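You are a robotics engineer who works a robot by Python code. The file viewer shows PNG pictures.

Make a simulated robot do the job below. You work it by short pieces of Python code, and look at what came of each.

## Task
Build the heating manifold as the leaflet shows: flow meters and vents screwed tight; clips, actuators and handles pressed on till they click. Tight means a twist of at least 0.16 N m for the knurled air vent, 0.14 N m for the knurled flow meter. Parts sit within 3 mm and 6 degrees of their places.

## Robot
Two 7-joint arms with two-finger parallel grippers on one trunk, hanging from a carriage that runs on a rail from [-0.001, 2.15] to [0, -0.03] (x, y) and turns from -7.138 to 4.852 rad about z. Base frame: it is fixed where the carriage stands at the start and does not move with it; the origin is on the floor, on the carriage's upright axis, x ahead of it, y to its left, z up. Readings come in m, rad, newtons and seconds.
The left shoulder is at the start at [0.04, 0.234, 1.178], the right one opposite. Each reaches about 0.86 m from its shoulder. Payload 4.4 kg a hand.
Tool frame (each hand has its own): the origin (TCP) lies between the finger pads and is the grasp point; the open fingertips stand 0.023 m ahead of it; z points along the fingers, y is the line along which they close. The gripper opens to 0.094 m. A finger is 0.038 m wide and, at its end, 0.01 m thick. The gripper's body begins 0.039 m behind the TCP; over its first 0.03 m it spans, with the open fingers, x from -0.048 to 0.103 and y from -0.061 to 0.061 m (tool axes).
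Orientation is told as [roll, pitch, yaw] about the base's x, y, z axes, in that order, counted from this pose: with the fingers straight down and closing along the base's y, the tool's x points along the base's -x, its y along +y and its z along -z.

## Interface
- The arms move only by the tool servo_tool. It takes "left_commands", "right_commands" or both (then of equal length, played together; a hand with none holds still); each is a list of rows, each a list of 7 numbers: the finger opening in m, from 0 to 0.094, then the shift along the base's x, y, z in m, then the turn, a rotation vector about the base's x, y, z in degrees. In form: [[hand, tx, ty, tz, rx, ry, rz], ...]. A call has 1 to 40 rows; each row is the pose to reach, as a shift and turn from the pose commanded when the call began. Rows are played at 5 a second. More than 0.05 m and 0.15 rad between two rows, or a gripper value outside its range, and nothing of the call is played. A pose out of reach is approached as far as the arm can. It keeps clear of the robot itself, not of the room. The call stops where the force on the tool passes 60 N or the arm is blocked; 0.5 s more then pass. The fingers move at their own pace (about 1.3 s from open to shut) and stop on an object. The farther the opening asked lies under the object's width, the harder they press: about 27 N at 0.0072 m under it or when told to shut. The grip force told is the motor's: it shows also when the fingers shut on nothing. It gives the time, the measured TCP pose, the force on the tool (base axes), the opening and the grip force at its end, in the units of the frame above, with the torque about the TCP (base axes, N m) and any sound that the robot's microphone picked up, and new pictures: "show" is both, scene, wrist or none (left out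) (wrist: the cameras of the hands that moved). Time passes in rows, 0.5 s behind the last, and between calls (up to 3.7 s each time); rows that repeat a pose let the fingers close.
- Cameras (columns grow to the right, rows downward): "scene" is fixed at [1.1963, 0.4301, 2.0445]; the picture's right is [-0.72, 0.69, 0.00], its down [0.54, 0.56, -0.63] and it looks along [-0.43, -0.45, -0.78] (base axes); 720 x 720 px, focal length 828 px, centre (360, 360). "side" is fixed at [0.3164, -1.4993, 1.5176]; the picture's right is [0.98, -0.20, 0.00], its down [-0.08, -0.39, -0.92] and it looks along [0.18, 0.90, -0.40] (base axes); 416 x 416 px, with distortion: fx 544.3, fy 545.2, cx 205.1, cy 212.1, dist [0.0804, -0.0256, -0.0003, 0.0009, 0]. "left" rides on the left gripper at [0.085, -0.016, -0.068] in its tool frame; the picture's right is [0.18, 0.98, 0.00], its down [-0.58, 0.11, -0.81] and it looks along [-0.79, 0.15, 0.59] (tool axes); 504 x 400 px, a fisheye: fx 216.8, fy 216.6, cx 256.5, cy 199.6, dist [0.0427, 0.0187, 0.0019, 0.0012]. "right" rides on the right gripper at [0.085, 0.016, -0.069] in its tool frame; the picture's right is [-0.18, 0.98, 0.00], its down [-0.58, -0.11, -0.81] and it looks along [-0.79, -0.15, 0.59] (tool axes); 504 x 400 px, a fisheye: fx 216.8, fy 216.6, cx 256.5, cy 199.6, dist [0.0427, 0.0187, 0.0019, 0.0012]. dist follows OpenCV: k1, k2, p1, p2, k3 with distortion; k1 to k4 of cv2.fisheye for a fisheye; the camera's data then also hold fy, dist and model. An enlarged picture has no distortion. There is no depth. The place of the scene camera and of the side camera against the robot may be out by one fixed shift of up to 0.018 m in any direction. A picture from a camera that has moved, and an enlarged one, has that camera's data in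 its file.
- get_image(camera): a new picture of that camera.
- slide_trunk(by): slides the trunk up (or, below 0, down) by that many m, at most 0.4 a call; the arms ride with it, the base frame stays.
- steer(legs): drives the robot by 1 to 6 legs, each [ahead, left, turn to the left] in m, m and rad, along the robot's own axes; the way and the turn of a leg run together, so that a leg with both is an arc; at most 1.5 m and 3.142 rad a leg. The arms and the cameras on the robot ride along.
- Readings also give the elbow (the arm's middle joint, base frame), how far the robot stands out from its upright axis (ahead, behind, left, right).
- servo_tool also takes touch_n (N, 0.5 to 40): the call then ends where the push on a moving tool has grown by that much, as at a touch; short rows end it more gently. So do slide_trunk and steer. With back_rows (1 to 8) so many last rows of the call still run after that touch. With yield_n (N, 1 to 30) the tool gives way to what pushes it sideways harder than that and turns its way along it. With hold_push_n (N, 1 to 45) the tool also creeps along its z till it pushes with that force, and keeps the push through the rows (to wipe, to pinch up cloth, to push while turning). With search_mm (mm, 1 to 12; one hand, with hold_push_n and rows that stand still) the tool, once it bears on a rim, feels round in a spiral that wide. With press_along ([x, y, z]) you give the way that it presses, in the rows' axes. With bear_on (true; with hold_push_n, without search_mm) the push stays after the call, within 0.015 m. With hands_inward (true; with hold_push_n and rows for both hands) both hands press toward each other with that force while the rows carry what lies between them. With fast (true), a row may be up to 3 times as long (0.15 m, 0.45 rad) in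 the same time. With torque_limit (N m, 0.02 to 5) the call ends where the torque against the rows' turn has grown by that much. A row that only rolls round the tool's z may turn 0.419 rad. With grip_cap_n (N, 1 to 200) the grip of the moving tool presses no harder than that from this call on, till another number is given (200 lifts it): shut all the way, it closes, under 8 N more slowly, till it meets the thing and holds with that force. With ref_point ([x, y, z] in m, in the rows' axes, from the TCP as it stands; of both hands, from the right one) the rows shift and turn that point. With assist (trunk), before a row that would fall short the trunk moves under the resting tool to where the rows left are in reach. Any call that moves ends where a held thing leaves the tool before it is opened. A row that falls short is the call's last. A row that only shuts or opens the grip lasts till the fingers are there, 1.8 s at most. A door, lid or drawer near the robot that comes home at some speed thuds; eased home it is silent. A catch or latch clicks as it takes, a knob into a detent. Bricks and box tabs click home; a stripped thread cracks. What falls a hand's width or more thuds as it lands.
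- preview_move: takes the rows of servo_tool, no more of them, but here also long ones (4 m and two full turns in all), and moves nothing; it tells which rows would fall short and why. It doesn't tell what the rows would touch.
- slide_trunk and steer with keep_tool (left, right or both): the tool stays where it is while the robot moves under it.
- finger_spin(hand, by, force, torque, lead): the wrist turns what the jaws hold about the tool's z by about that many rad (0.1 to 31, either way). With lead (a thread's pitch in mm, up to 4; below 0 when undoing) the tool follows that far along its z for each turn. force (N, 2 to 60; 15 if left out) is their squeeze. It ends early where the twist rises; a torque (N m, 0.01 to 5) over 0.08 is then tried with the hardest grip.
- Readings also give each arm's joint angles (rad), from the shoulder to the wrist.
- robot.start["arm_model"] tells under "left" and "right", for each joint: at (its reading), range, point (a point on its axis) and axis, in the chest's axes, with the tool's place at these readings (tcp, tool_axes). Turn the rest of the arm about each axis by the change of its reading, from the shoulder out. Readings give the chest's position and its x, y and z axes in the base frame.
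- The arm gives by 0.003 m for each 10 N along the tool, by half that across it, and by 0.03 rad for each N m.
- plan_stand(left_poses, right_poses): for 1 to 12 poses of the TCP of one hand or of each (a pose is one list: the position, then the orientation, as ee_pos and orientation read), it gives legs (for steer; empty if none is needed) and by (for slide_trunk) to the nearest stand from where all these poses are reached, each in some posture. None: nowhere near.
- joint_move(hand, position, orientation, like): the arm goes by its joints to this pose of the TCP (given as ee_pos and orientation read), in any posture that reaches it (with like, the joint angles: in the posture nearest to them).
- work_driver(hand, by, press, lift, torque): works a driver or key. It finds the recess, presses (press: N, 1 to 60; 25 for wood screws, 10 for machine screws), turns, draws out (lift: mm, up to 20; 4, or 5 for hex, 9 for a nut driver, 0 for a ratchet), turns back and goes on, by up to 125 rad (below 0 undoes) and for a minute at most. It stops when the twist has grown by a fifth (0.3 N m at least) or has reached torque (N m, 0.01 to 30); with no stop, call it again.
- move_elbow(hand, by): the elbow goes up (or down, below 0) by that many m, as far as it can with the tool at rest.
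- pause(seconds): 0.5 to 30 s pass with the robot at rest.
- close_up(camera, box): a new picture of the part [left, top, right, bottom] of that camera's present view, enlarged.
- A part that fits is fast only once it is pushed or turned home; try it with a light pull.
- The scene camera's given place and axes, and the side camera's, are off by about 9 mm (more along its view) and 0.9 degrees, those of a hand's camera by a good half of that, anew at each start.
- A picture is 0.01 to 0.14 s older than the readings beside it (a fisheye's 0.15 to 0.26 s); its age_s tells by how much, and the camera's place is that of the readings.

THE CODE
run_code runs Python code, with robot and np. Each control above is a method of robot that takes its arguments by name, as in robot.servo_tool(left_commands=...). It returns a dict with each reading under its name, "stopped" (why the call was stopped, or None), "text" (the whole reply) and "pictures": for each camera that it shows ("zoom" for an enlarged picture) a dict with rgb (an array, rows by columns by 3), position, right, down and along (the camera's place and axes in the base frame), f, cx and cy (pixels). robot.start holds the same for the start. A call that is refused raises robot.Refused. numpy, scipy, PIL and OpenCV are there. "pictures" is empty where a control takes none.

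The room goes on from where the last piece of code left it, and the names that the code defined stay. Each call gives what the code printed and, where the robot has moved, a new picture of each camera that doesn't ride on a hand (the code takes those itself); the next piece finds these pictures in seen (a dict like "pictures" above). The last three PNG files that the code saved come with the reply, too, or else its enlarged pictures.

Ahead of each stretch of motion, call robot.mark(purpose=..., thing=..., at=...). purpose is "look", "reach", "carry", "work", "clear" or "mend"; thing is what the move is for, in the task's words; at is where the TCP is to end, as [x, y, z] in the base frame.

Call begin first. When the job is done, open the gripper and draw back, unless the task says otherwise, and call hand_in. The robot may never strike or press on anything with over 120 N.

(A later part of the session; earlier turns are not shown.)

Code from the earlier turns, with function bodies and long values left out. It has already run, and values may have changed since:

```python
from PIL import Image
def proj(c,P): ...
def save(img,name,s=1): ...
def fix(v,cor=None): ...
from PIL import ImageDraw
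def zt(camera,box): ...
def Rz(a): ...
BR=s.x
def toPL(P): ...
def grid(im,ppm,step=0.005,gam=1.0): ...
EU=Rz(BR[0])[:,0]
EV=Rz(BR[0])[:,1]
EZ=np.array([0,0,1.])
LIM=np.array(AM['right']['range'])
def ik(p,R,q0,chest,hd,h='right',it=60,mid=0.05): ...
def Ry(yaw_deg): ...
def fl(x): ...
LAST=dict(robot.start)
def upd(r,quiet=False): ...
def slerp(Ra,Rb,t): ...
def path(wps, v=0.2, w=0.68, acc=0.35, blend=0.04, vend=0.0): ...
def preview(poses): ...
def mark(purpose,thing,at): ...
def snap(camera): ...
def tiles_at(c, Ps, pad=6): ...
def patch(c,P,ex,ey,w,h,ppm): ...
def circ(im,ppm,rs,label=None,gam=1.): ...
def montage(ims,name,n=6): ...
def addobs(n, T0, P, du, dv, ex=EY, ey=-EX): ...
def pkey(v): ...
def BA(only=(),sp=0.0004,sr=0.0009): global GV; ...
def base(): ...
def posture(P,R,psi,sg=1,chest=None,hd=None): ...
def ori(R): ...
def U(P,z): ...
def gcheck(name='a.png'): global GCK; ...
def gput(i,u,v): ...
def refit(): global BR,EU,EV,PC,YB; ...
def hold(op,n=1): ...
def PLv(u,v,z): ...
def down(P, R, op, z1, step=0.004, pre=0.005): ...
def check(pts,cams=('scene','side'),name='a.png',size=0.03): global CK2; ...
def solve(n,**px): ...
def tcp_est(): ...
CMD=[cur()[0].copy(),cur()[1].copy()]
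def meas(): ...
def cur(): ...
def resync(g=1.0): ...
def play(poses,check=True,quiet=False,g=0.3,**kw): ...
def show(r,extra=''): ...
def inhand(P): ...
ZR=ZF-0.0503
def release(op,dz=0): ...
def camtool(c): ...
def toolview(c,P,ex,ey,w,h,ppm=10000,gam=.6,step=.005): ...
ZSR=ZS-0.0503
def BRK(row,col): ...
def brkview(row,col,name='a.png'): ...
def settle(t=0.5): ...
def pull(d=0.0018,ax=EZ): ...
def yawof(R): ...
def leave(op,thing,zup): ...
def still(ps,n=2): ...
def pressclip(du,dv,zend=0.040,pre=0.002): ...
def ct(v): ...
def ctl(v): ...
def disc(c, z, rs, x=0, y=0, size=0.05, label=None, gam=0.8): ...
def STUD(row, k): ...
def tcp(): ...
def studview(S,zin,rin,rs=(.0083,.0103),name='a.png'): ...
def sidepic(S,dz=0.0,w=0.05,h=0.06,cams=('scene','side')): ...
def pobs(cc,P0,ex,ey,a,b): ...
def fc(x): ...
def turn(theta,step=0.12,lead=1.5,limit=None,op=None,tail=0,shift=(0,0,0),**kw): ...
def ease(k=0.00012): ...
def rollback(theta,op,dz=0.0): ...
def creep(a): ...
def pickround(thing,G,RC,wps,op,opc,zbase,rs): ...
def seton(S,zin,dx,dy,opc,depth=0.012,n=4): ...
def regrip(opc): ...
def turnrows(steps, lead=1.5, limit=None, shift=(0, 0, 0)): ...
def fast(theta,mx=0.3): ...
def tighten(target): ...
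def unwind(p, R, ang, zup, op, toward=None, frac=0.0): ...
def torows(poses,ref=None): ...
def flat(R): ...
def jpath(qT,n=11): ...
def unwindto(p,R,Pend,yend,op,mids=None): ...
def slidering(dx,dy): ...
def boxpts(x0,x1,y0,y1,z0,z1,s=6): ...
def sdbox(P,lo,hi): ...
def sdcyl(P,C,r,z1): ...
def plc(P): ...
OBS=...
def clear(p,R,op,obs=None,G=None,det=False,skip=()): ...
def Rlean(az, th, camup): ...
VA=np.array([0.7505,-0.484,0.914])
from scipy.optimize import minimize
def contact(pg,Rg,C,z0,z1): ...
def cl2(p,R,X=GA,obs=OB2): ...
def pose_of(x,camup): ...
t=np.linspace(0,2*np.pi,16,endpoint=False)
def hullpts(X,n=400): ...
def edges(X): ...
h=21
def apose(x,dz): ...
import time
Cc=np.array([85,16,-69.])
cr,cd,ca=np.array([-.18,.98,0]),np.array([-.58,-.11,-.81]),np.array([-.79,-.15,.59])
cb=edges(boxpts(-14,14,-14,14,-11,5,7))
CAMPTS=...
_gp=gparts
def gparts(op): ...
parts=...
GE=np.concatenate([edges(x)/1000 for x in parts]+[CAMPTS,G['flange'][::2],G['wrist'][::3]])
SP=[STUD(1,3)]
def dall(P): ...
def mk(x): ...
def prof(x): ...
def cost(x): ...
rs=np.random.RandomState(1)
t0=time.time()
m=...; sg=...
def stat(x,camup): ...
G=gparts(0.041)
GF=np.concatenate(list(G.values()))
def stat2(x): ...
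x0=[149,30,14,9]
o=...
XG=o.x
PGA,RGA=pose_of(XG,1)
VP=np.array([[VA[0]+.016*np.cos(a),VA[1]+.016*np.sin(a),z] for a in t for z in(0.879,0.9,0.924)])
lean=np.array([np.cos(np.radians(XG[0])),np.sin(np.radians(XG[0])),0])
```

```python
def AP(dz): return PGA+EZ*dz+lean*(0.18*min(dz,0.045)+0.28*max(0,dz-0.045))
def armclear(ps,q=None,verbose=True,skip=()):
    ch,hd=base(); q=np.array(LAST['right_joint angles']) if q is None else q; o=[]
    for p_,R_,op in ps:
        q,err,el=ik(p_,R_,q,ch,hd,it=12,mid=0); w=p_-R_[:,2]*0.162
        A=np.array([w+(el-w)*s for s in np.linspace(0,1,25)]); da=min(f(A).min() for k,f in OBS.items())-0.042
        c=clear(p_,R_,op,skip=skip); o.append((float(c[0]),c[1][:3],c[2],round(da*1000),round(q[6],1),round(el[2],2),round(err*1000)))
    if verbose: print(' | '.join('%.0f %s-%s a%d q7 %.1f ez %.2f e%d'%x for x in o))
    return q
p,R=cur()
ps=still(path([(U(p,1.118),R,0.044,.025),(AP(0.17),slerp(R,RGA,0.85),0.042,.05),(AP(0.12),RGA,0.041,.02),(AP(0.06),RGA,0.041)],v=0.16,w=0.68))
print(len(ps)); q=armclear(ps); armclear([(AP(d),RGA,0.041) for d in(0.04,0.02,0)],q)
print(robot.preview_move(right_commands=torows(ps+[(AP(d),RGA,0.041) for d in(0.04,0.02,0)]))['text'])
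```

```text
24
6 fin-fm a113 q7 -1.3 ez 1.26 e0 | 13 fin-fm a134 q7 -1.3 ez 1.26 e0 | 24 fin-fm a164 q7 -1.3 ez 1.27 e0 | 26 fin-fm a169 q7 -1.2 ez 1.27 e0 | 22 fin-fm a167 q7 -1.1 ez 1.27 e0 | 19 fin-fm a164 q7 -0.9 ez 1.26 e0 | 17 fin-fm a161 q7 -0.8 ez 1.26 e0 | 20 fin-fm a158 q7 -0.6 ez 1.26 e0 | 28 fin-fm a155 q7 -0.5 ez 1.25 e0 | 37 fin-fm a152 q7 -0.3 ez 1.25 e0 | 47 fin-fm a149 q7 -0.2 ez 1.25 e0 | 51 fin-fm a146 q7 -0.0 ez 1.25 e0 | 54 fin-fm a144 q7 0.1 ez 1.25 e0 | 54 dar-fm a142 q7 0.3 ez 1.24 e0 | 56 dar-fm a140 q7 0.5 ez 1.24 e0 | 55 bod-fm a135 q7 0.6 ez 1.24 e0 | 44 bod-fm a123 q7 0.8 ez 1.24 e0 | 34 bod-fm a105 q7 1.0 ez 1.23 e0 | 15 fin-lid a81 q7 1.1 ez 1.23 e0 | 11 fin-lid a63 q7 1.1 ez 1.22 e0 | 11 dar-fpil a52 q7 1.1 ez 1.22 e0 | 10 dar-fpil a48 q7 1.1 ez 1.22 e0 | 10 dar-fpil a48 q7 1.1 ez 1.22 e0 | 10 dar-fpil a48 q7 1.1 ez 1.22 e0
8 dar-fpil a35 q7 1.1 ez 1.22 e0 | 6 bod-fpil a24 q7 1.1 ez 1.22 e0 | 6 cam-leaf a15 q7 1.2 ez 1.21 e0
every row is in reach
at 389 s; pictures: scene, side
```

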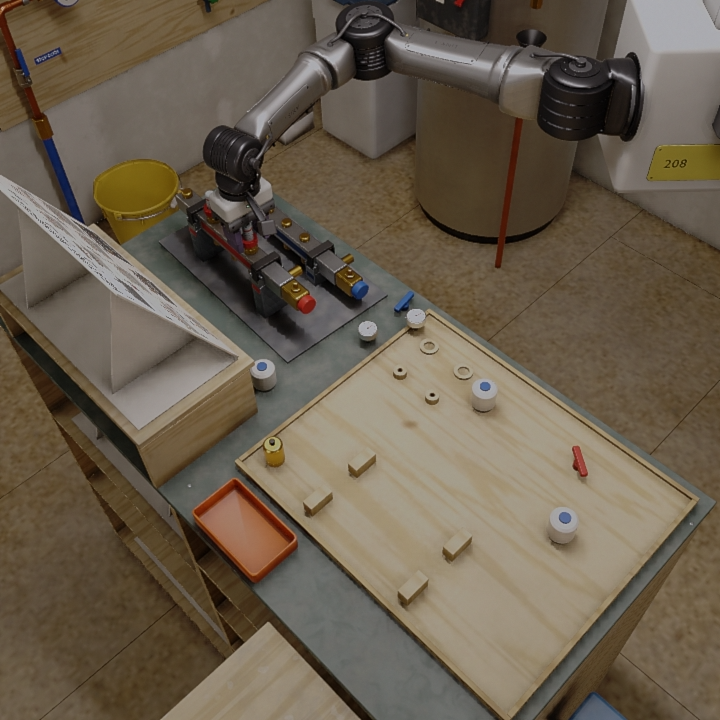

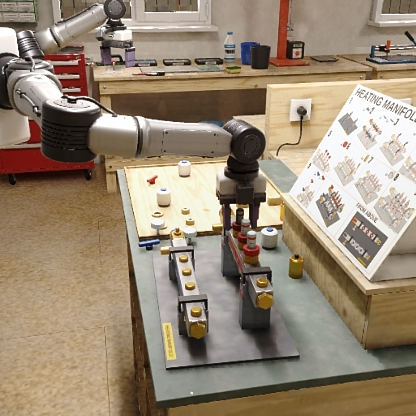

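```python
mark('reach','air vent',PGA)
r=play(ps)
c,p=tcp(); print(p,AP(0.06))
armclear([(AP(d),RGA,0.041) for d in(0.06,0.04,0.02,0)]); print(r['right_elbow'])
X=np.array([1.,0,0]);Y=np.array([0,1.,0])
a=circ(grid(patch(c,np.array([VA[0],VA[1],0.924]),X,Y,0.06,0.06,10000)[0],10000,gam=.7),10000,[.005,.014,.016])
b=grid(patch(c,np.array([0.769,-0.47,1.008]),X,Y,0.06,0.06,10000)[0],10000,gam=.7)
sd=snap('side'); d_=grid(patch(sd,np.array([0.71,-0.46,1.02]),X,EZ,0.24,0.24,3500)[0],3500,step=.01,gam=.8)
montage([a,b],'a.png',2); save(d_,'b.png'); save(c['rgb'],'c.png',1.5)
```

```text
t393.7 p [0.725, -0.4681, 0.9805] o [  0.1  30.1 149.3] err [ 0.1  0.7 -1.2] [ 0.   0.2 -0. ] F [0.9, -0.4, -0.2] M [0.01, -0.01, 0.01] op 0.0415 g 0.0 q [ 1.81  2.02 -2.09  1.52 -2.15  0.97  1.1 ] elz 1.2233 | stop: 
    >> {'left_mean force': [-0.28, -0.52, -0.21], 'right_mean force': [0.18, 0.12, 0.19]}
[ 0.724964   -0.46902909  0.9811755 ] [ 0.72486694 -0.46877605  0.9817181 ]
10 dar-fpil a48 q7 1.1 ez 1.22 e0 | 8 dar-fpil a35 q7 1.1 ez 1.22 e0 | 6 bod-fpil a24 q7 1.1 ez 1.22 e0 | 6 cam-leaf a15 q7 1.2 ez 1.22 e0
[0.3514, -0.5004, 1.2233]
at 394 s; pictures: scene, side, a.png, b.png, c.png
```

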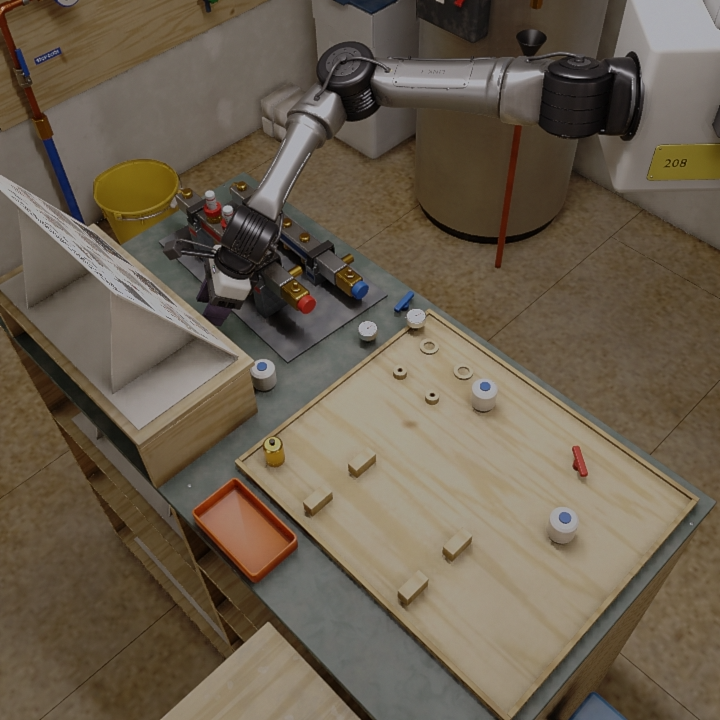

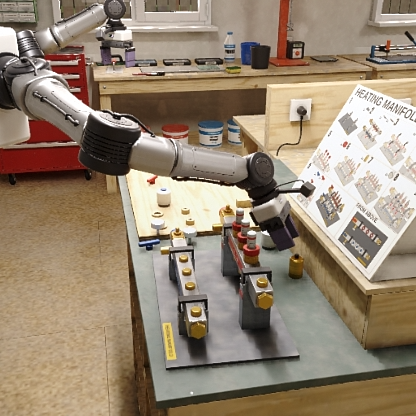

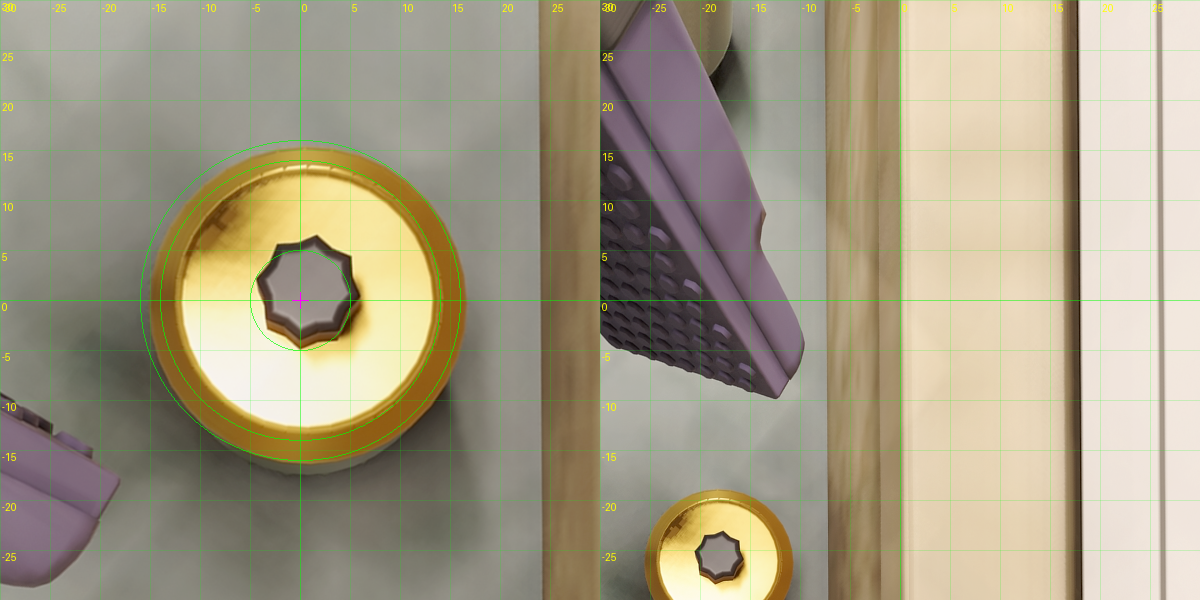

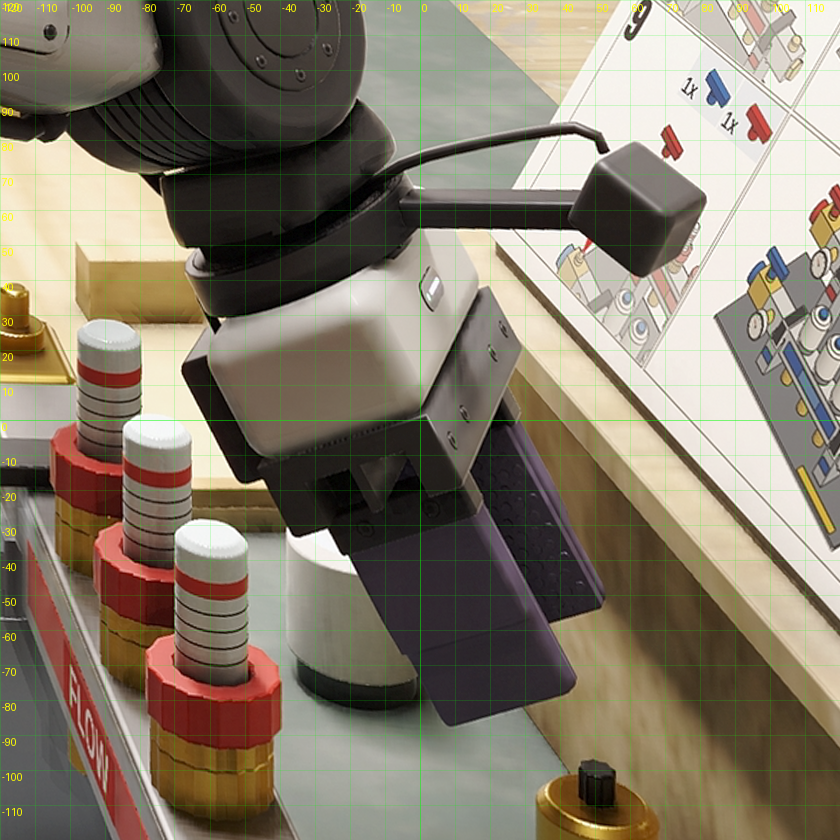

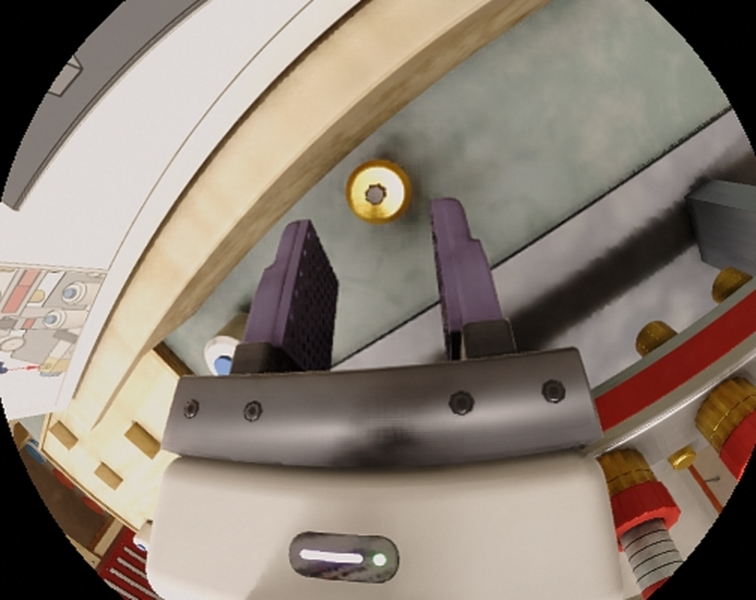

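```python
p,R=cur(); z=zt('side',[235,150,335,250]); zf=fix(z); im=Image.fromarray(z['rgb']); k=900/im.width; im=im.resize((900,900),Image.LANCZOS); d=ImageDraw.Draw(im)
for P in p+GE@R.T:
    u,v=(proj(zf,P)+.5)*k; d.ellipse([u-1.5,v-1.5,u+1.5,v+1.5],fill=(0,255,0))
z=zt('scene',[150,200,290,340]); zf=fix(z); im2=Image.fromarray(z['rgb']); k=900/im2.width; im2=im2.resize((900,900),Image.LANCZOS); d=ImageDraw.Draw(im2)
for P in p+CAMPTS@R.T:
    u,v=(proj(zf,P)+.5)*k; d.ellipse([u-1.5,v-1.5,u+1.5,v+1.5],fill=(0,255,0))
montage([np.array(im),np.array(im2)],'a.png',2)
Q=PGA+CAMPTS@RGA.T; print(Q.min(0),Q.max(0))
```

```text
[ 0.70534226 -0.53053727  1.01022229] [ 0.78215944 -0.45970634  1.04528736]
at 394 s; pictures: a.png
```

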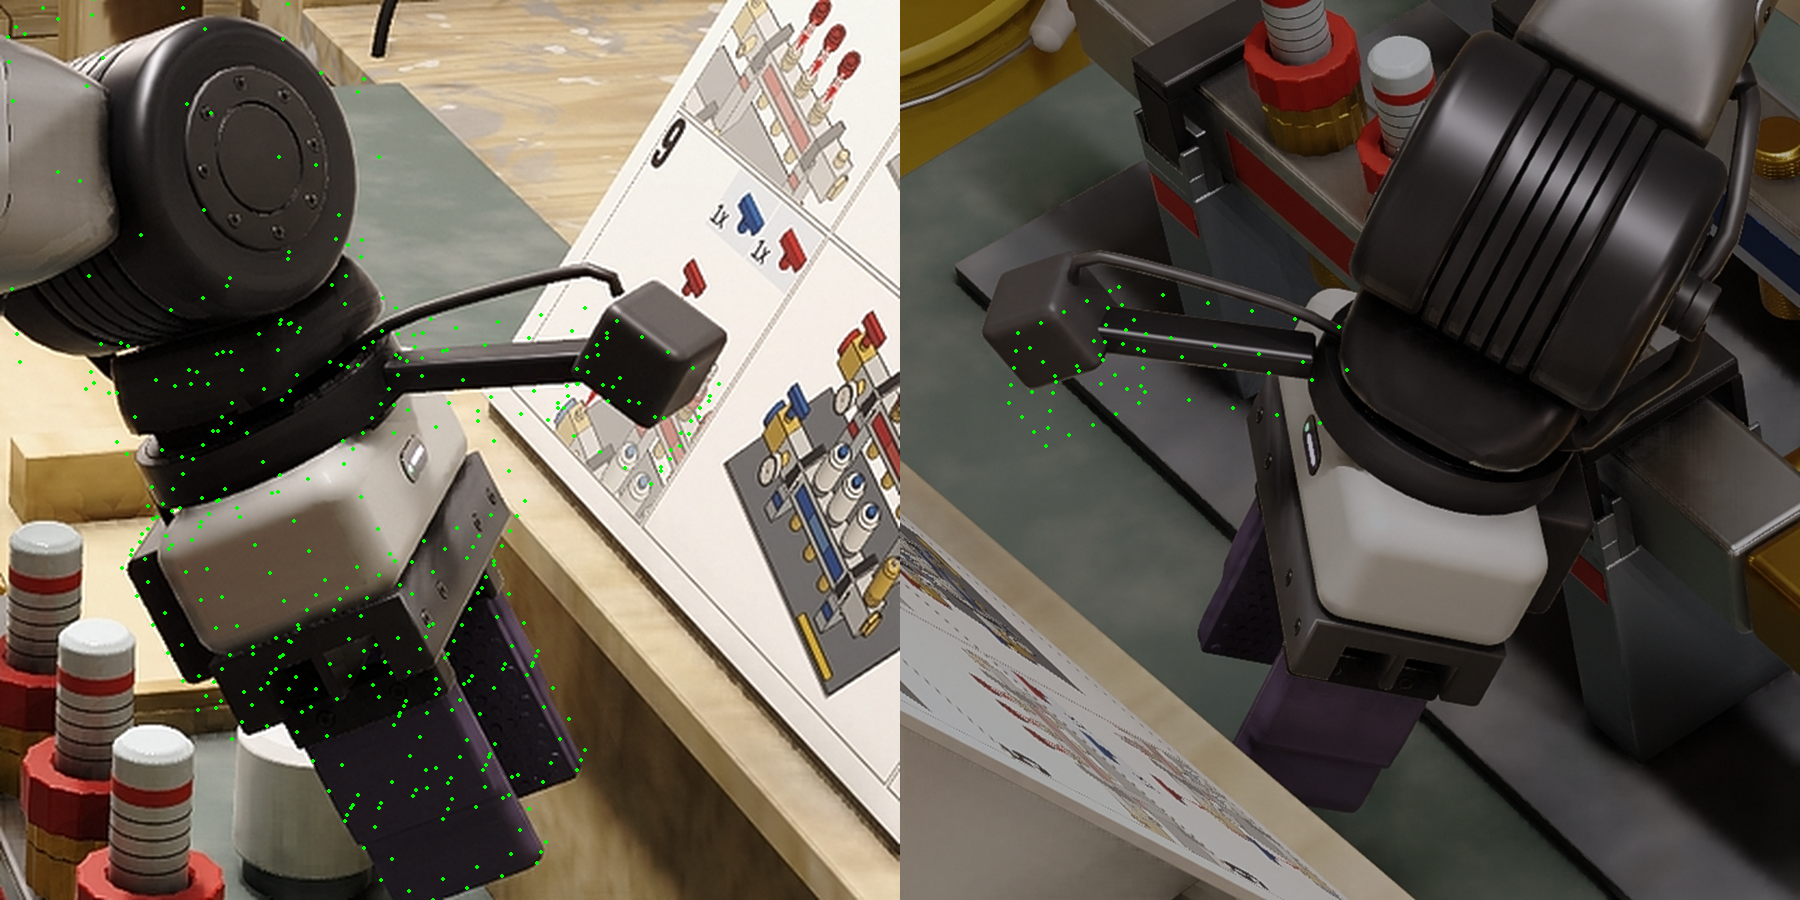

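```python
cb=edges(boxpts(-12,12,-12,12,-24,0,6)); CAMPTS=np.r_[Cc+cb[:,:1]*cr+cb[:,1:2]*cd+cb[:,2:]*ca,
   [np.array([30,6,-94])+(np.array([88,16,-84])-[30,6,-94])*s+np.array([0,a,b]) for s in np.linspace(0,1,6) for a in(-6,6) for b in(-16,6)]]/1000
print(clear(PGA,RGA,0.041,det=True))
off=np.array([0.0005,0,0])
ps=[(AP(d)+off,RGA,0.041) for d in list(np.arange(0.055,0.001,-0.005))+[0]]
r=play(ps,touch_n=5)
if not r['stopped']:
    p,R=cur(); r=play([(p,R,0.018)]*2,g=0)
    c,p=tcp(); sd=snap('side')
    save(grid(patch(sd,np.array([0.71,-0.48,0.97]),X,EZ,0.24,0.24,3500)[0],3500,step=.01,gam=.8),'b.png'); save(c['rgb'],'c.png',1.5)
```

```text
[(np.float64(5.9), 'fing', 'box'), (np.float64(5.9), 'flange', 'fpil'), (np.float64(7.5), 'wrist', 'fpil'), (np.float64(9.4), 'body', 'fpil')]
t396.5 p [0.7354, -0.4764, 0.9222] o [  0.1  30.1 149.3] err [-0.5 -1.3  0.5] [ 0.   0.2 -0. ] F [-0.7, 0.2, 0.6] M [-0.01, 0.0, 0.01] op 0.0415 g 0.1 q [ 1.91  1.94 -2.35  1.38 -2.15  0.8   1.14] elz 1.2142 | stop: 
t397.5 p [0.7357, -0.4761, 0.9225] o [  0.1  30.1 149.3] err [-0.1 -0.6  0.6] [ 0.   0.2 -0. ] F [-0.8, 0.4, 0.9] M [0.0, 0.0, 0.0] op 0.031 g 26.7 q [ 1.91  1.94 -2.35  1.38 -2.15  0.8   1.15] elz 1.2142 | stop: 
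    >> {'left_mean force': [-0.15, -0.02, 0.2], 'right_mean force': [0.21, 0.04, 0.12]}
at 398 s; pictures: scene, side, b.png, c.png
```

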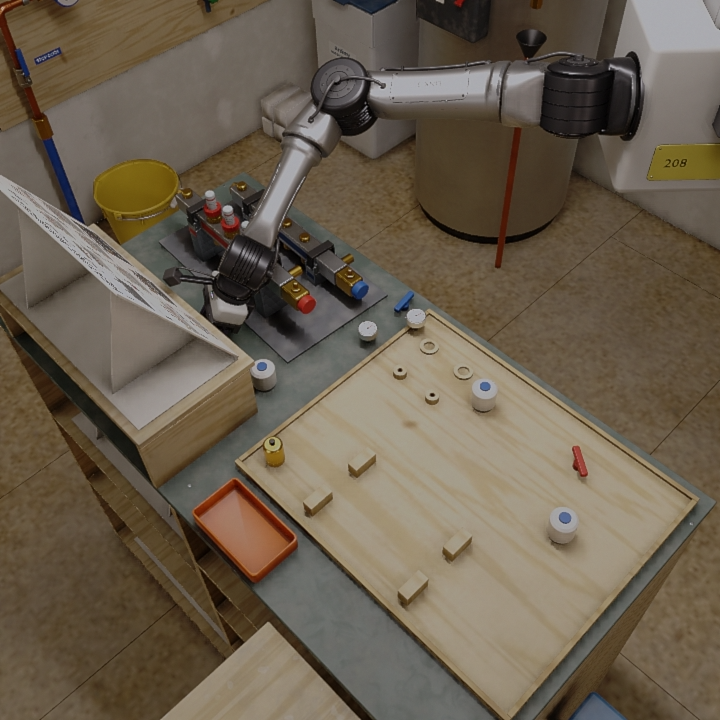

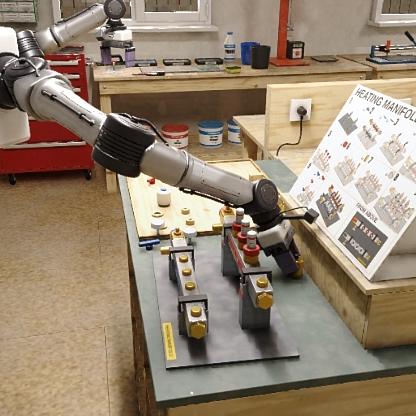

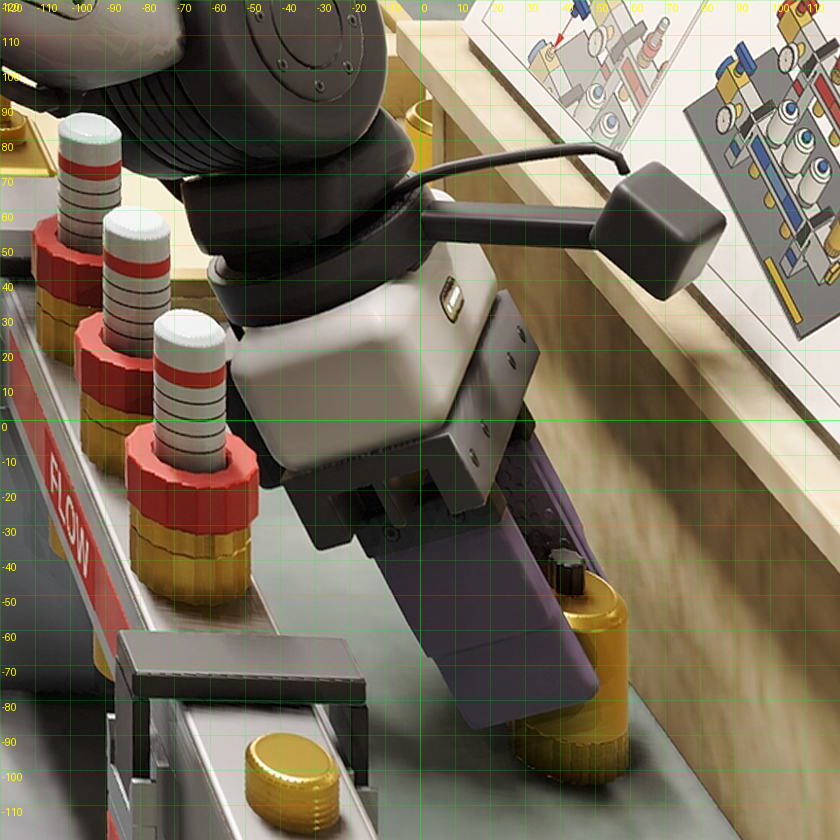

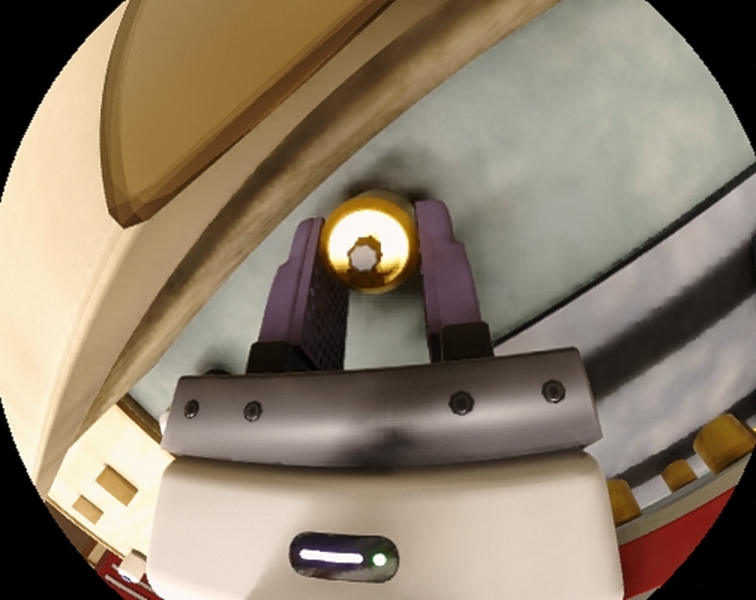

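```python
pg,Rg=cur(); Rm=meas()[1]
VB0=np.array([0.7512,-0.484,0.878]); dV=VB0-tcp()[1]; print('vent bottom from tcp',np.round(dV*1000,1))
VT=dV@Rg
S=U(STUD(0,0),ZR)+EV*0.0005
RS=Rz(np.radians(-160-(-210.7)))@Rg
H=S+EZ*0.009-RS@VT
wp=[(AP(0.045),Rg,0.018,.01),(AP(0.13),Rg,0.018,.02),(U(AP(0.2),1.135),Rg,0.018,.04),(U(H+np.array([0.03,0.03,0]),1.135),RS,0.018,.06),(H+EZ*0.04,RS,0.018,.02),(H,RS,0.018)]
ps1=[(AP(d)+off*(1-d/0.05),Rg,0.018) for d in(0.003,0.010,0.020,0.032)]
c0=cur(); CMD[0]=ps1[-1][0].copy(); ps=ps1+path(wp,v=0.17,w=0.6,acc=0.35); CMD[0]=c0[0]
ps=still(ps); print(len(ps)); q=armclear(ps)
print([round(dall(np.array([p_+R_@VT])).min()*1000-16) for p_,R_,_ in ps]); print(np.round([np.linalg.norm(ps[i+1][0]-ps[i][0])*1000 for i in range(len(ps)-1)]))
print(preview(ps))
```

```text
vent bottom from tcp [ 15.8  -7.7 -44. ]
27
8 fla-fpil a16 q7 1.1 ez 1.21 e0 | 8 bod-fpil a19 q7 1.1 ez 1.21 e0 | 6 bod-fpil a24 q7 1.1 ez 1.21 e0 | 8 bod-fpil a30 q7 1.1 ez 1.21 e0 | 8 dar-fpil a34 q7 1.1 ez 1.22 e0 | 10 dar-fpil a47 q7 1.1 ez 1.22 e0 | 16 fin-lid a70 q7 1.1 ez 1.22 e0 | 33 bod-fm a96 q7 1.1 ez 1.23 e0 | 42 bod-fm a123 q7 1.0 ez 1.23 e0 | 66 bod-fm a151 q7 1.0 ez 1.23 e0 | 64 fin-fm a170 q7 0.9 ez 1.23 e0 | 48 fin-fm a171 q7 0.7 ez 1.23 e0 | 42 fin-fm a172 q7 0.6 ez 1.23 e0 | 40 fin-fm a178 q7 0.4 ez 1.22 e0 | 41 fin-fm a184 q7 0.2 ez 1.22 e0 | 49 fin-fm a193 q7 -0.1 ez 1.22 e0 | 59 fin-fm a202 q7 -0.3 ez 1.21 e0 | 72 fin-fm a216 q7 -0.5 ez 1.21 e13 | 88 fin-fm a231 q7 -0.7 ez 1.21 e23 | 102 fin-fm a237 q7 -0.8 ez 1.20 e33 | 95 fin-rstud a232 q7 -0.9 ez 1.18 e46 | 67 fin-rstud a209 q7 -1.0 ez 1.17 e57 | 45 fin-rstud a188 q7 -1.0 ez 1.15 e62 | 32 fin-rstud a175 q7 -1.0 ez 1.15 e64 | 27 fin-rstud a170 q7 -1.0 ez 1.14 e65 | 27 fin-rstud a170 q7 -1.0 ez 1.14 e64 | 27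 fin-rstud a170 q7 -1.0 ez 1.14 e64
[-13, -6, 4, 16, 21, 25, 25, 27, 38, 62, 71, 47, 28, 24, 38, 61, 73, 80, 87, 87, 83, 85, 86, 84, 79, 79, 79]
[ 7. 10. 12.  7. 20. 31. 33. 33. 33. 32. 33. 33. 33. 33. 33. 33. 33. 33. 32. 33. 32. 23. 14.  5.  0.  0.]
every row is in reach
at 398 s; pictures: scene, side
```

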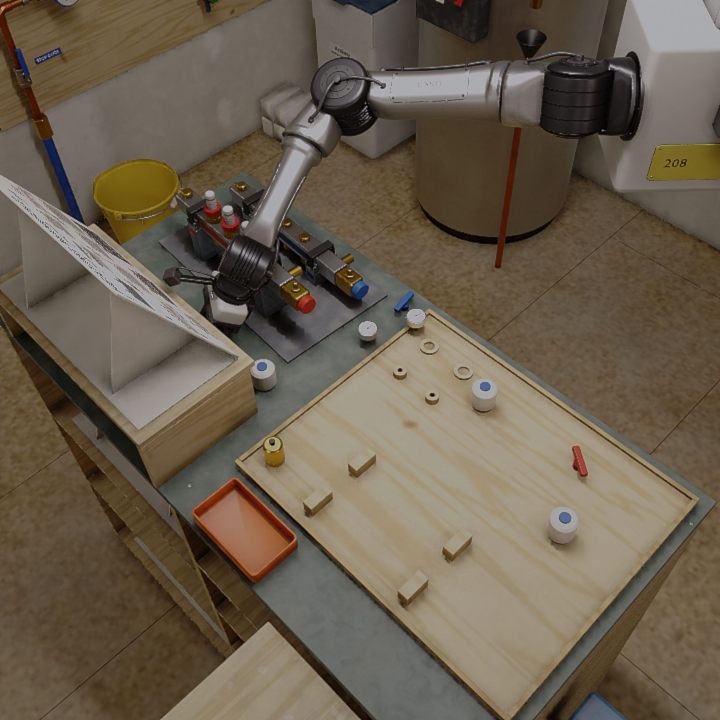

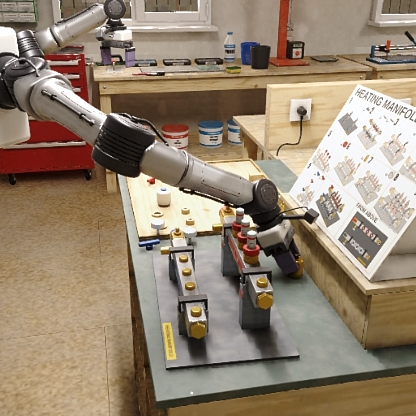

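```python
print(np.round(LIM,2).T, np.round(q,2)); ch,hd=base()
qq=np.array(LAST['right_joint angles'])
for p_,R_,_ in ps[::3]+[ps[-1]]:
    qq,err,el=ik(p_,R_,qq,ch,hd,it=15,mid=0.05); print(np.round(qq,2),round(err*1000),np.round(el,2))
for yw in(-40,-55,-70):
    for psi in (60,75,90,105):
        o=posture(S+EZ*0.03,Ry(yw),psi)
        if o: print(yw,psi,np.round(o[1],2),round(o[2]*1000),np.round(o[3],2))
```

```text
[[-1.15 -0.4  -2.57  0.03 -2.86 -2.01 -3.  ]
 [ 2.97  2.57  2.57  2.51  2.86  2.01  3.  ]] [ 2.04  2.57 -1.5   1.23 -1.62  1.42 -1.02]
[ 1.5   1.84 -2.17  1.39 -2.06  0.65  1.29] 0 [ 0.4  -0.48  1.26]
[ 1.22  1.86 -1.92  1.46 -2.02  0.65  1.32] 0 [ 0.4  -0.48  1.29]
[ 1.07  1.97 -1.69  1.59 -1.98  0.74  1.29] 0 [ 0.38 -0.49  1.32]
[ 1.    2.12 -1.44  1.75 -1.87  0.91  1.21] 0 [ 0.33 -0.5   1.37]
[ 1.03  2.35 -1.52  1.8  -1.62  0.71  0.69] 0 [ 0.26 -0.51  1.4 ]
[ 1.23  2.52 -1.65  1.69 -1.25  0.74 -0.12] 0 [ 0.18 -0.53  1.36]
[ 1.41  2.57 -1.66  1.45 -1.03  1.02 -0.8 ] 29 [ 0.15 -0.53  1.32]
[ 1.5   2.57 -1.84  1.27 -0.93  1.01 -1.12] 25 [ 0.15 -0.54  1.28]
[ 1.53  2.56 -1.96  1.22 -0.86  0.94 -1.2 ] 0 [ 0.15 -0.54  1.27]
[ 1.49  2.55 -2.    1.22 -0.78  0.91 -1.24] 0 [ 0.15 -0.54  1.28]
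-40 60 [-0.73  0.68  1.75  1.2   0.65 -1.91 -0.  ] 0 [ 0.25 -0.48  1.07]
-40 75 [ 1.33  2.32 -2.07  1.2  -1.11  1.03 -2.95] 0 [ 0.24 -0.53  1.31]
-40 90 [ 1.31  2.32 -2.08  1.2  -1.09  1.02 -2.95] 0 [ 0.24 -0.53  1.31]
-40 105 [ 1.31  2.31 -2.08  1.2  -1.08  1.01 -2.96] 0 [ 0.24 -0.53  1.32]
-55 60 [ 1.33  2.32 -2.07  1.2  -1.12  1.03 -2.68] 0 [ 0.24 -0.53  1.31]
-55 75 [ 1.31  2.32 -2.08  1.2  -1.09  1.02 -2.69] 0 [ 0.24 -0.53  1.31]
-55 90 [ 1.3   2.31 -2.09  1.2  -1.07  1.01 -2.7 ] 0 [ 0.25 -0.53  1.32]
-55 105 [ 0.48  1.98 -2.29  1.2  -2.86 -0.76 -0.29] 0 [ 0.39 -0.47  1.37]
-70 60 [ 1.32  2.32 -2.07  1.2  -1.1   1.02 -2.43] 0 [ 0.24 -0.53  1.31]
-70 75 [ 1.3   2.31 -2.08  1.2  -1.07  1.01 -2.44] 0 [ 0.25 -0.53  1.32]
-70 90 [ 0.49  1.98 -2.3   1.2  -2.86 -0.76 -0.03] 0 [ 0.39 -0.47  1.37]
-70 105 [ 1.63  2.42 -1.89  1.2  -1.51  1.29 -2.35] 0 [ 0.21 -0.54  1.24]
at 398 s; pictures: none, as the robot has not moved
```

```python
for yw in(-160,-145,-130,-115,-100,-85,-70):
    RS=Rz(np.radians(yw+210.7))@Rg; H=S+EZ*0.009-RS@VT
    qq,err,el=ik(H,RS,[1.5,2.35,-1.95,1.2,-1.3,1.1,-1.1-np.radians(yw+160)],ch,hd,it=30,mid=0.0)
    print(yw,np.round(qq,2),round(err*1000),np.round(el,2),clear(H-EZ*0.017,RS,0.04))
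```

```text
-160 [ 1.62  2.57 -1.88  1.22 -1.02  1.01 -1.13] 23 [ 0.15 -0.54  1.24] (np.float64(16.4), 'fing', 'ret')
-145 [ 1.68  2.53 -1.85  1.07 -1.    1.22 -1.43] 0 [ 0.17 -0.54  1.23] (np.float64(16.4), 'fing', 'ret')
-130 [ 1.68  2.43 -1.88  0.9  -0.95  1.39 -1.73] 0 [ 0.2  -0.54  1.23] (np.float64(16.4), 'fing', 'ret')
-115 [ 1.69  2.32 -1.94  0.71 -0.93  1.55 -2.02] 0 [ 0.24 -0.53  1.23] (np.float64(16.4), 'fing', 'ret')
-100 [ 1.73  2.19 -2.03  0.49 -0.94  1.7  -2.33] 0 [ 0.29 -0.52  1.22] (np.float64(16.4), 'fing', 'ret')
-85 [ 1.81  2.02 -2.37  0.2  -0.78  1.84 -2.69] 7 [ 0.35 -0.5   1.21] (np.float64(16.4), 'fing', 'ret')
-70 [ 1.93  1.92 -2.57  0.05 -0.73  1.93 -2.98] 51 [ 0.38 -0.48  1.21] (np.float64(16.4), 'fing', 'ret')
at 398 s; pictures: none, as the robot has not moved
```

```python
RS=Rz(np.radians(-132+210.7))@Rg
H=S+EZ*0.008-RS@VT
wp=[(AP(0.045),Rg,0.018,.01),(AP(0.13),Rg,0.018,.02),(U(AP(0.2),1.135),Rg,0.018,.04),(U(H+np.array([0.03,0.03,0]),1.135),RS,0.018,.06),(H+EZ*0.04,RS,0.018,.02),(H,RS,0.018)]
c0=cur(); CMD[0]=ps1[-1][0].copy(); ps=ps1+path(wp,v=0.17,w=0.6,acc=0.35); CMD[0]=c0[0]
ps=still(ps); mark('carry','air vent',H-EZ*0.0155)
r=play(ps)
c,p=tcp(); Pb=p+RS@VT; print('vent bottom',toPL(Pb)*1000,'S',toPL(S)*1000)
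a=circ(grid(patch(c,Pb+EZ*0.046,EU,EV,0.05,0.05,10000)[0],10000,gam=.7),10000,[.005,.0128,.016])
b=grid(patch(c,U(S,ZSR+0.034),EU,EV,0.10,0.10,5000)[0],5000,gam=.7)
montage([a,b]+sidepic(S,0.012,0.05,0.07),'a.png',4)
```

```text
t403.5 p [0.4667, -0.7107, 1.0142] o [   0.    30.5 -132. ] err [-0.9 -0.  -1.6] [ 0.2 -0.1  0. ] F [0.2, 0.3, -2.5] M [-0.02, 0.01, 0.01] op 0.031 g 27.1 q [ 1.93  2.48 -1.6   0.91 -1.38  1.57 -1.6 ] elz 1.1711 | stop: 
    >> {'left_mean force': [0.1, -0.36, 0.05], 'right_mean force': [-0.12, -0.29, -1.31]}
vent bottom [ -60.57294941 -155.22333959  970.83294325] S [ -60.22281587 -154.93139743  963.8       ]
at 403 s; pictures: scene, side, a.png
```

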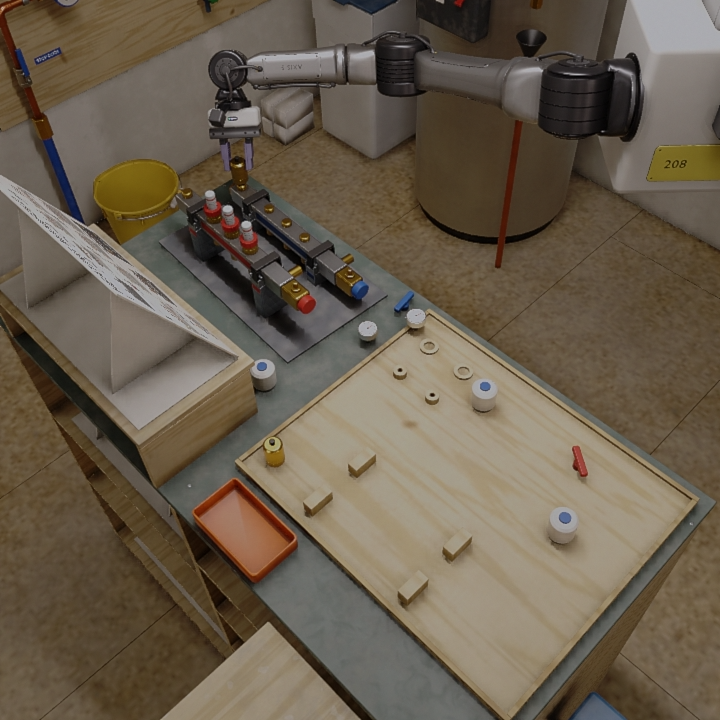

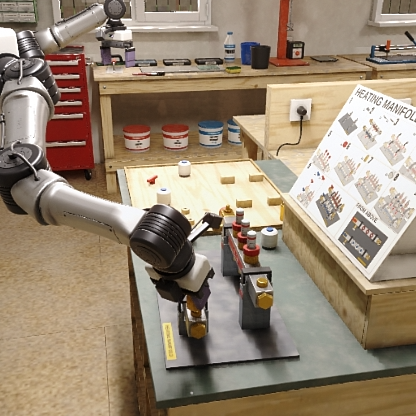

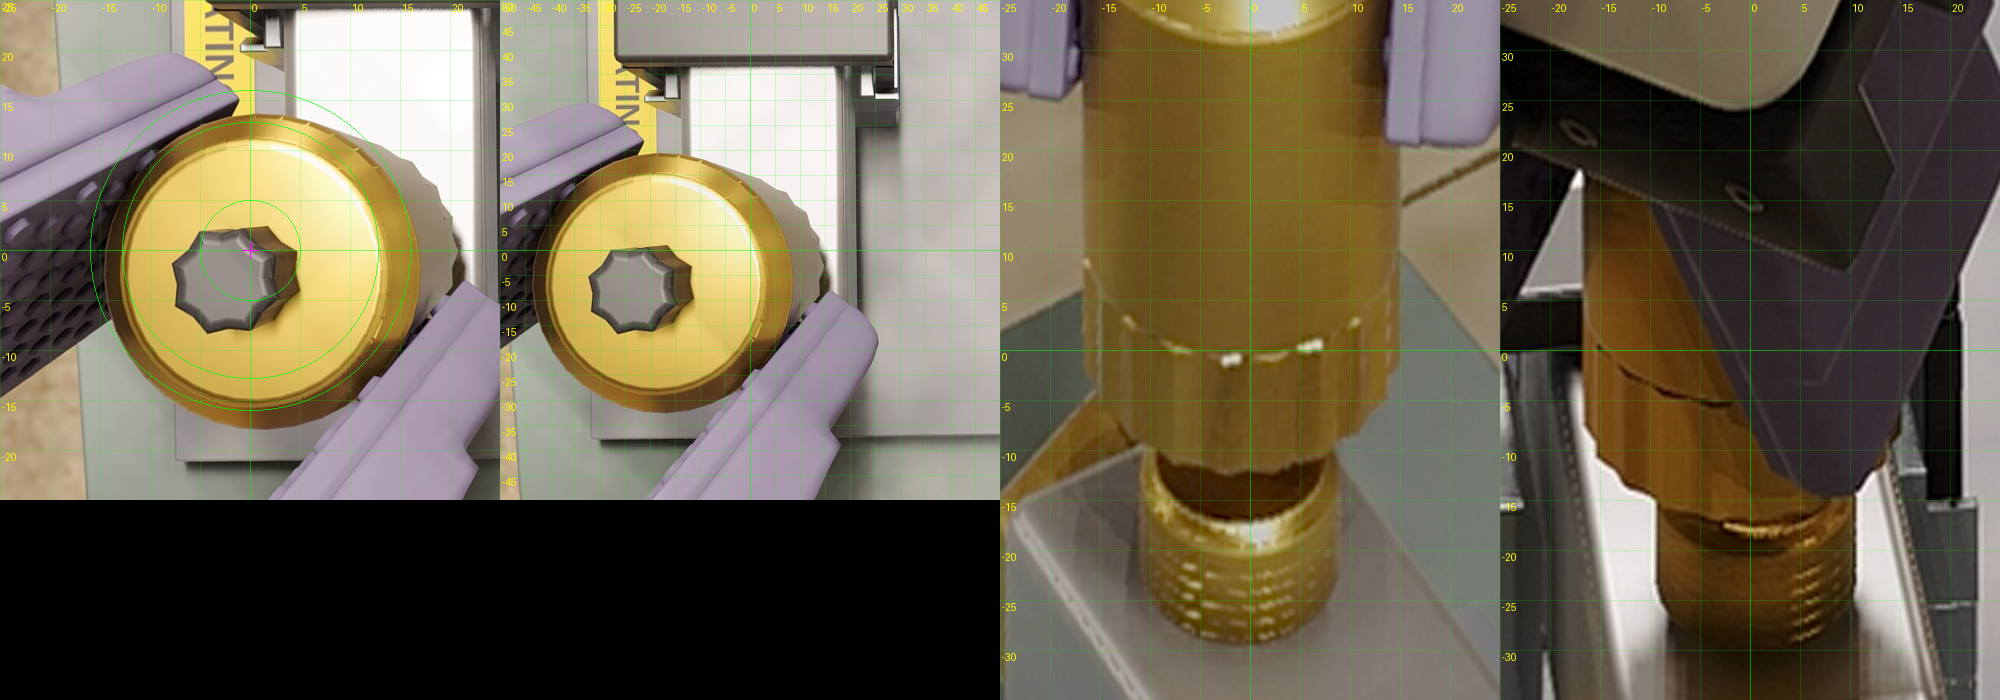

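```python
def over(c,P,ex,ey,w,h,circles,ppm=12000,gam=.7,col=(0,255,0)):
    im,TT=patch(c,P,ex,ey,w,h,ppm); im=Image.fromarray((255*(im/255.)**gam).astype(np.uint8)); d=ImageDraw.Draw(im); C=fix(TT[0])['position']; n=np.cross(ex,ey)
    for ci in circles:
        Q,r_=ci[:2]; ax=ci[2] if len(ci)>2 else EZ; e1=np.cross(ax,[0.3,0.5,0.1]); e1/=np.linalg.norm(e1); e2=np.cross(ax,e1)
        for a in np.linspace(0,2*np.pi,48,endpoint=False):
            W=Q+r_*(e1*np.cos(a)+e2*np.sin(a)); I=C+(W-C)*((P-C)@n)/((W-C)@n); u=(I-P)@ex*ppm+im.width/2; v=im.height/2-(I-P)@ey*ppm
            d.ellipse([u-1,v-1,u+1,v+1],fill=col)
    return np.array(im)
def exof(cc,S): d=S-fix(cc)['position']; d[2]=0; d/=np.linalg.norm(d); return np.cross(d,EZ)
sc=snap('scene'); sd=snap('side'); S0=U(STUD(0,0),ZR)
def ventc(B,ax=EZ): return [(B,.016,ax),(B+ax*.011,.016,ax),(B+ax*.0435,.016,ax),(B+ax*.046,.0127,ax),(B+ax*.055,.004,ax)]
studc=[(S0,.008),(S0-EZ*.011,.0102)]
B=Pb+EU*-0.0003+EV*-0.0024
ims=[over(c,B+EZ*.046,EU,EV,.055,.055,ventc(B)+studc),over(sc,S0+EZ*.025,exof(sc,S0),EZ,.05,.095,ventc(B)+studc),over(sd,S0+EZ*.025,exof(sd,S0),EZ,.05,.095,ventc(B)+studc,gam=.8)]
montage(ims,'a.png',3)
```

```text
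at 403 s; pictures: a.png
```

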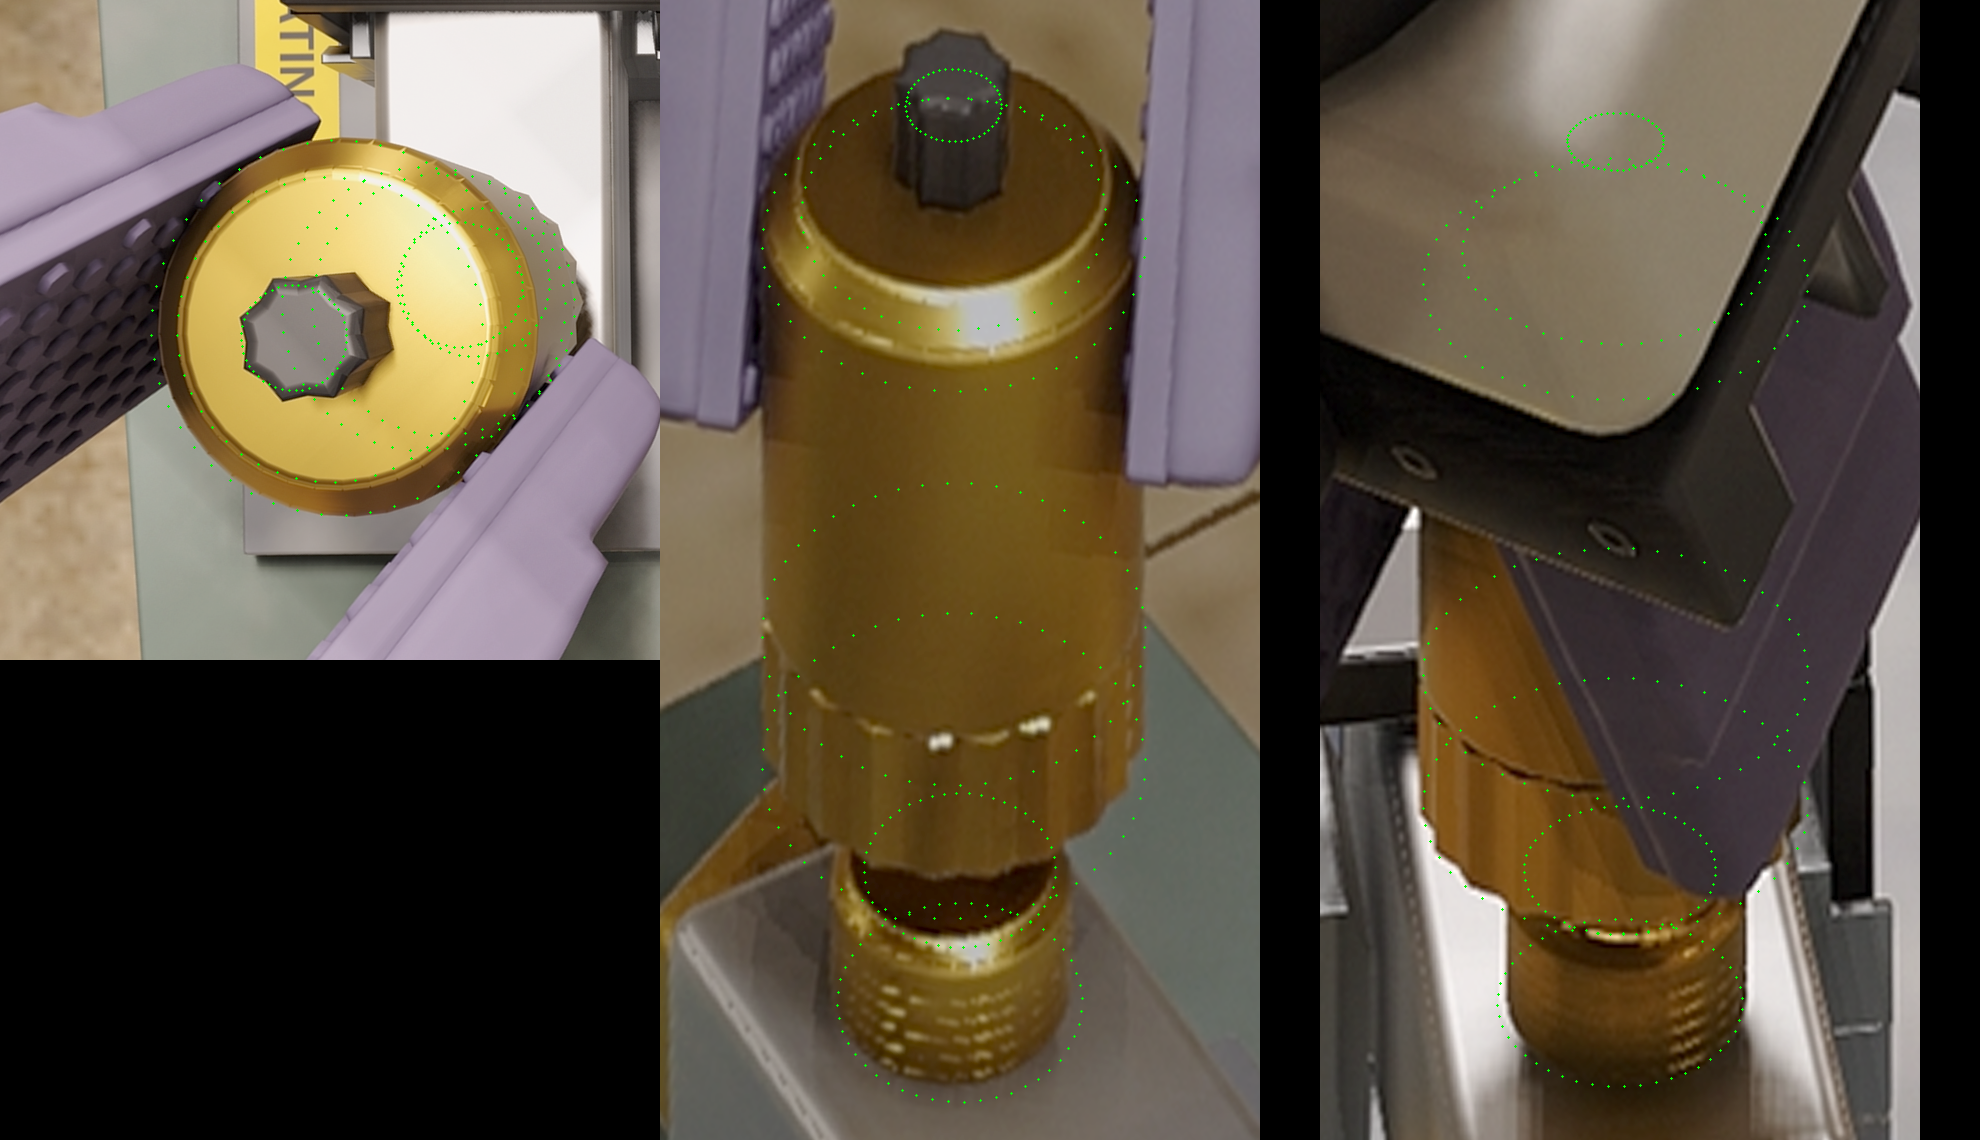

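```python
p,R=cur(); P1=p+EU*0.0016+EV*0.0034; zb=Pb[2]-meas()[0][2]; zb=(RS@VT)[2]
ps=[(P1-EZ*0.001,R,0.018)]+[(U(P1,z),R,0.018) for z in np.arange(p[2]-0.004,ZR-zb-0.0125,-0.004)]
r=play(ps,touch_n=4); print('bottom below stud top',(ZR-(meas()[0][2]+zb))*1000)
sc=snap('scene'); sd=snap('side'); B=S0-EZ*0.0075
ims=[over(sc,S0+EZ*.02,exof(sc,S0),EZ,.05,.085,ventc(B)+studc),over(sd,S0+EZ*.02,exof(sd,S0),EZ,.05,.085,ventc(B)+studc,gam=.8)]
montage(ims,'a.png',3)
```

```text
t405.1 p [0.4676, -0.7085, 1.0041] o [  -0.1   30.4 -132.2] err [-1.5 -1.1  0. ] [ 0.1  0.1 -0.1] F [-0.7, -0.4, -0.9] M [-0.02, 0.03, -0.01] op 0.031 g 27.0 q [ 1.94  2.48 -1.62  0.92 -1.38  1.55 -1.61] elz 1.1661 | stop: stopped in row 5 (right hand): the force on the tool changed by as much as was asked; the commanded pose now l
bottom below stud top 3.7128441407897617
at 405 s; pictures: scene, side, a.png
```

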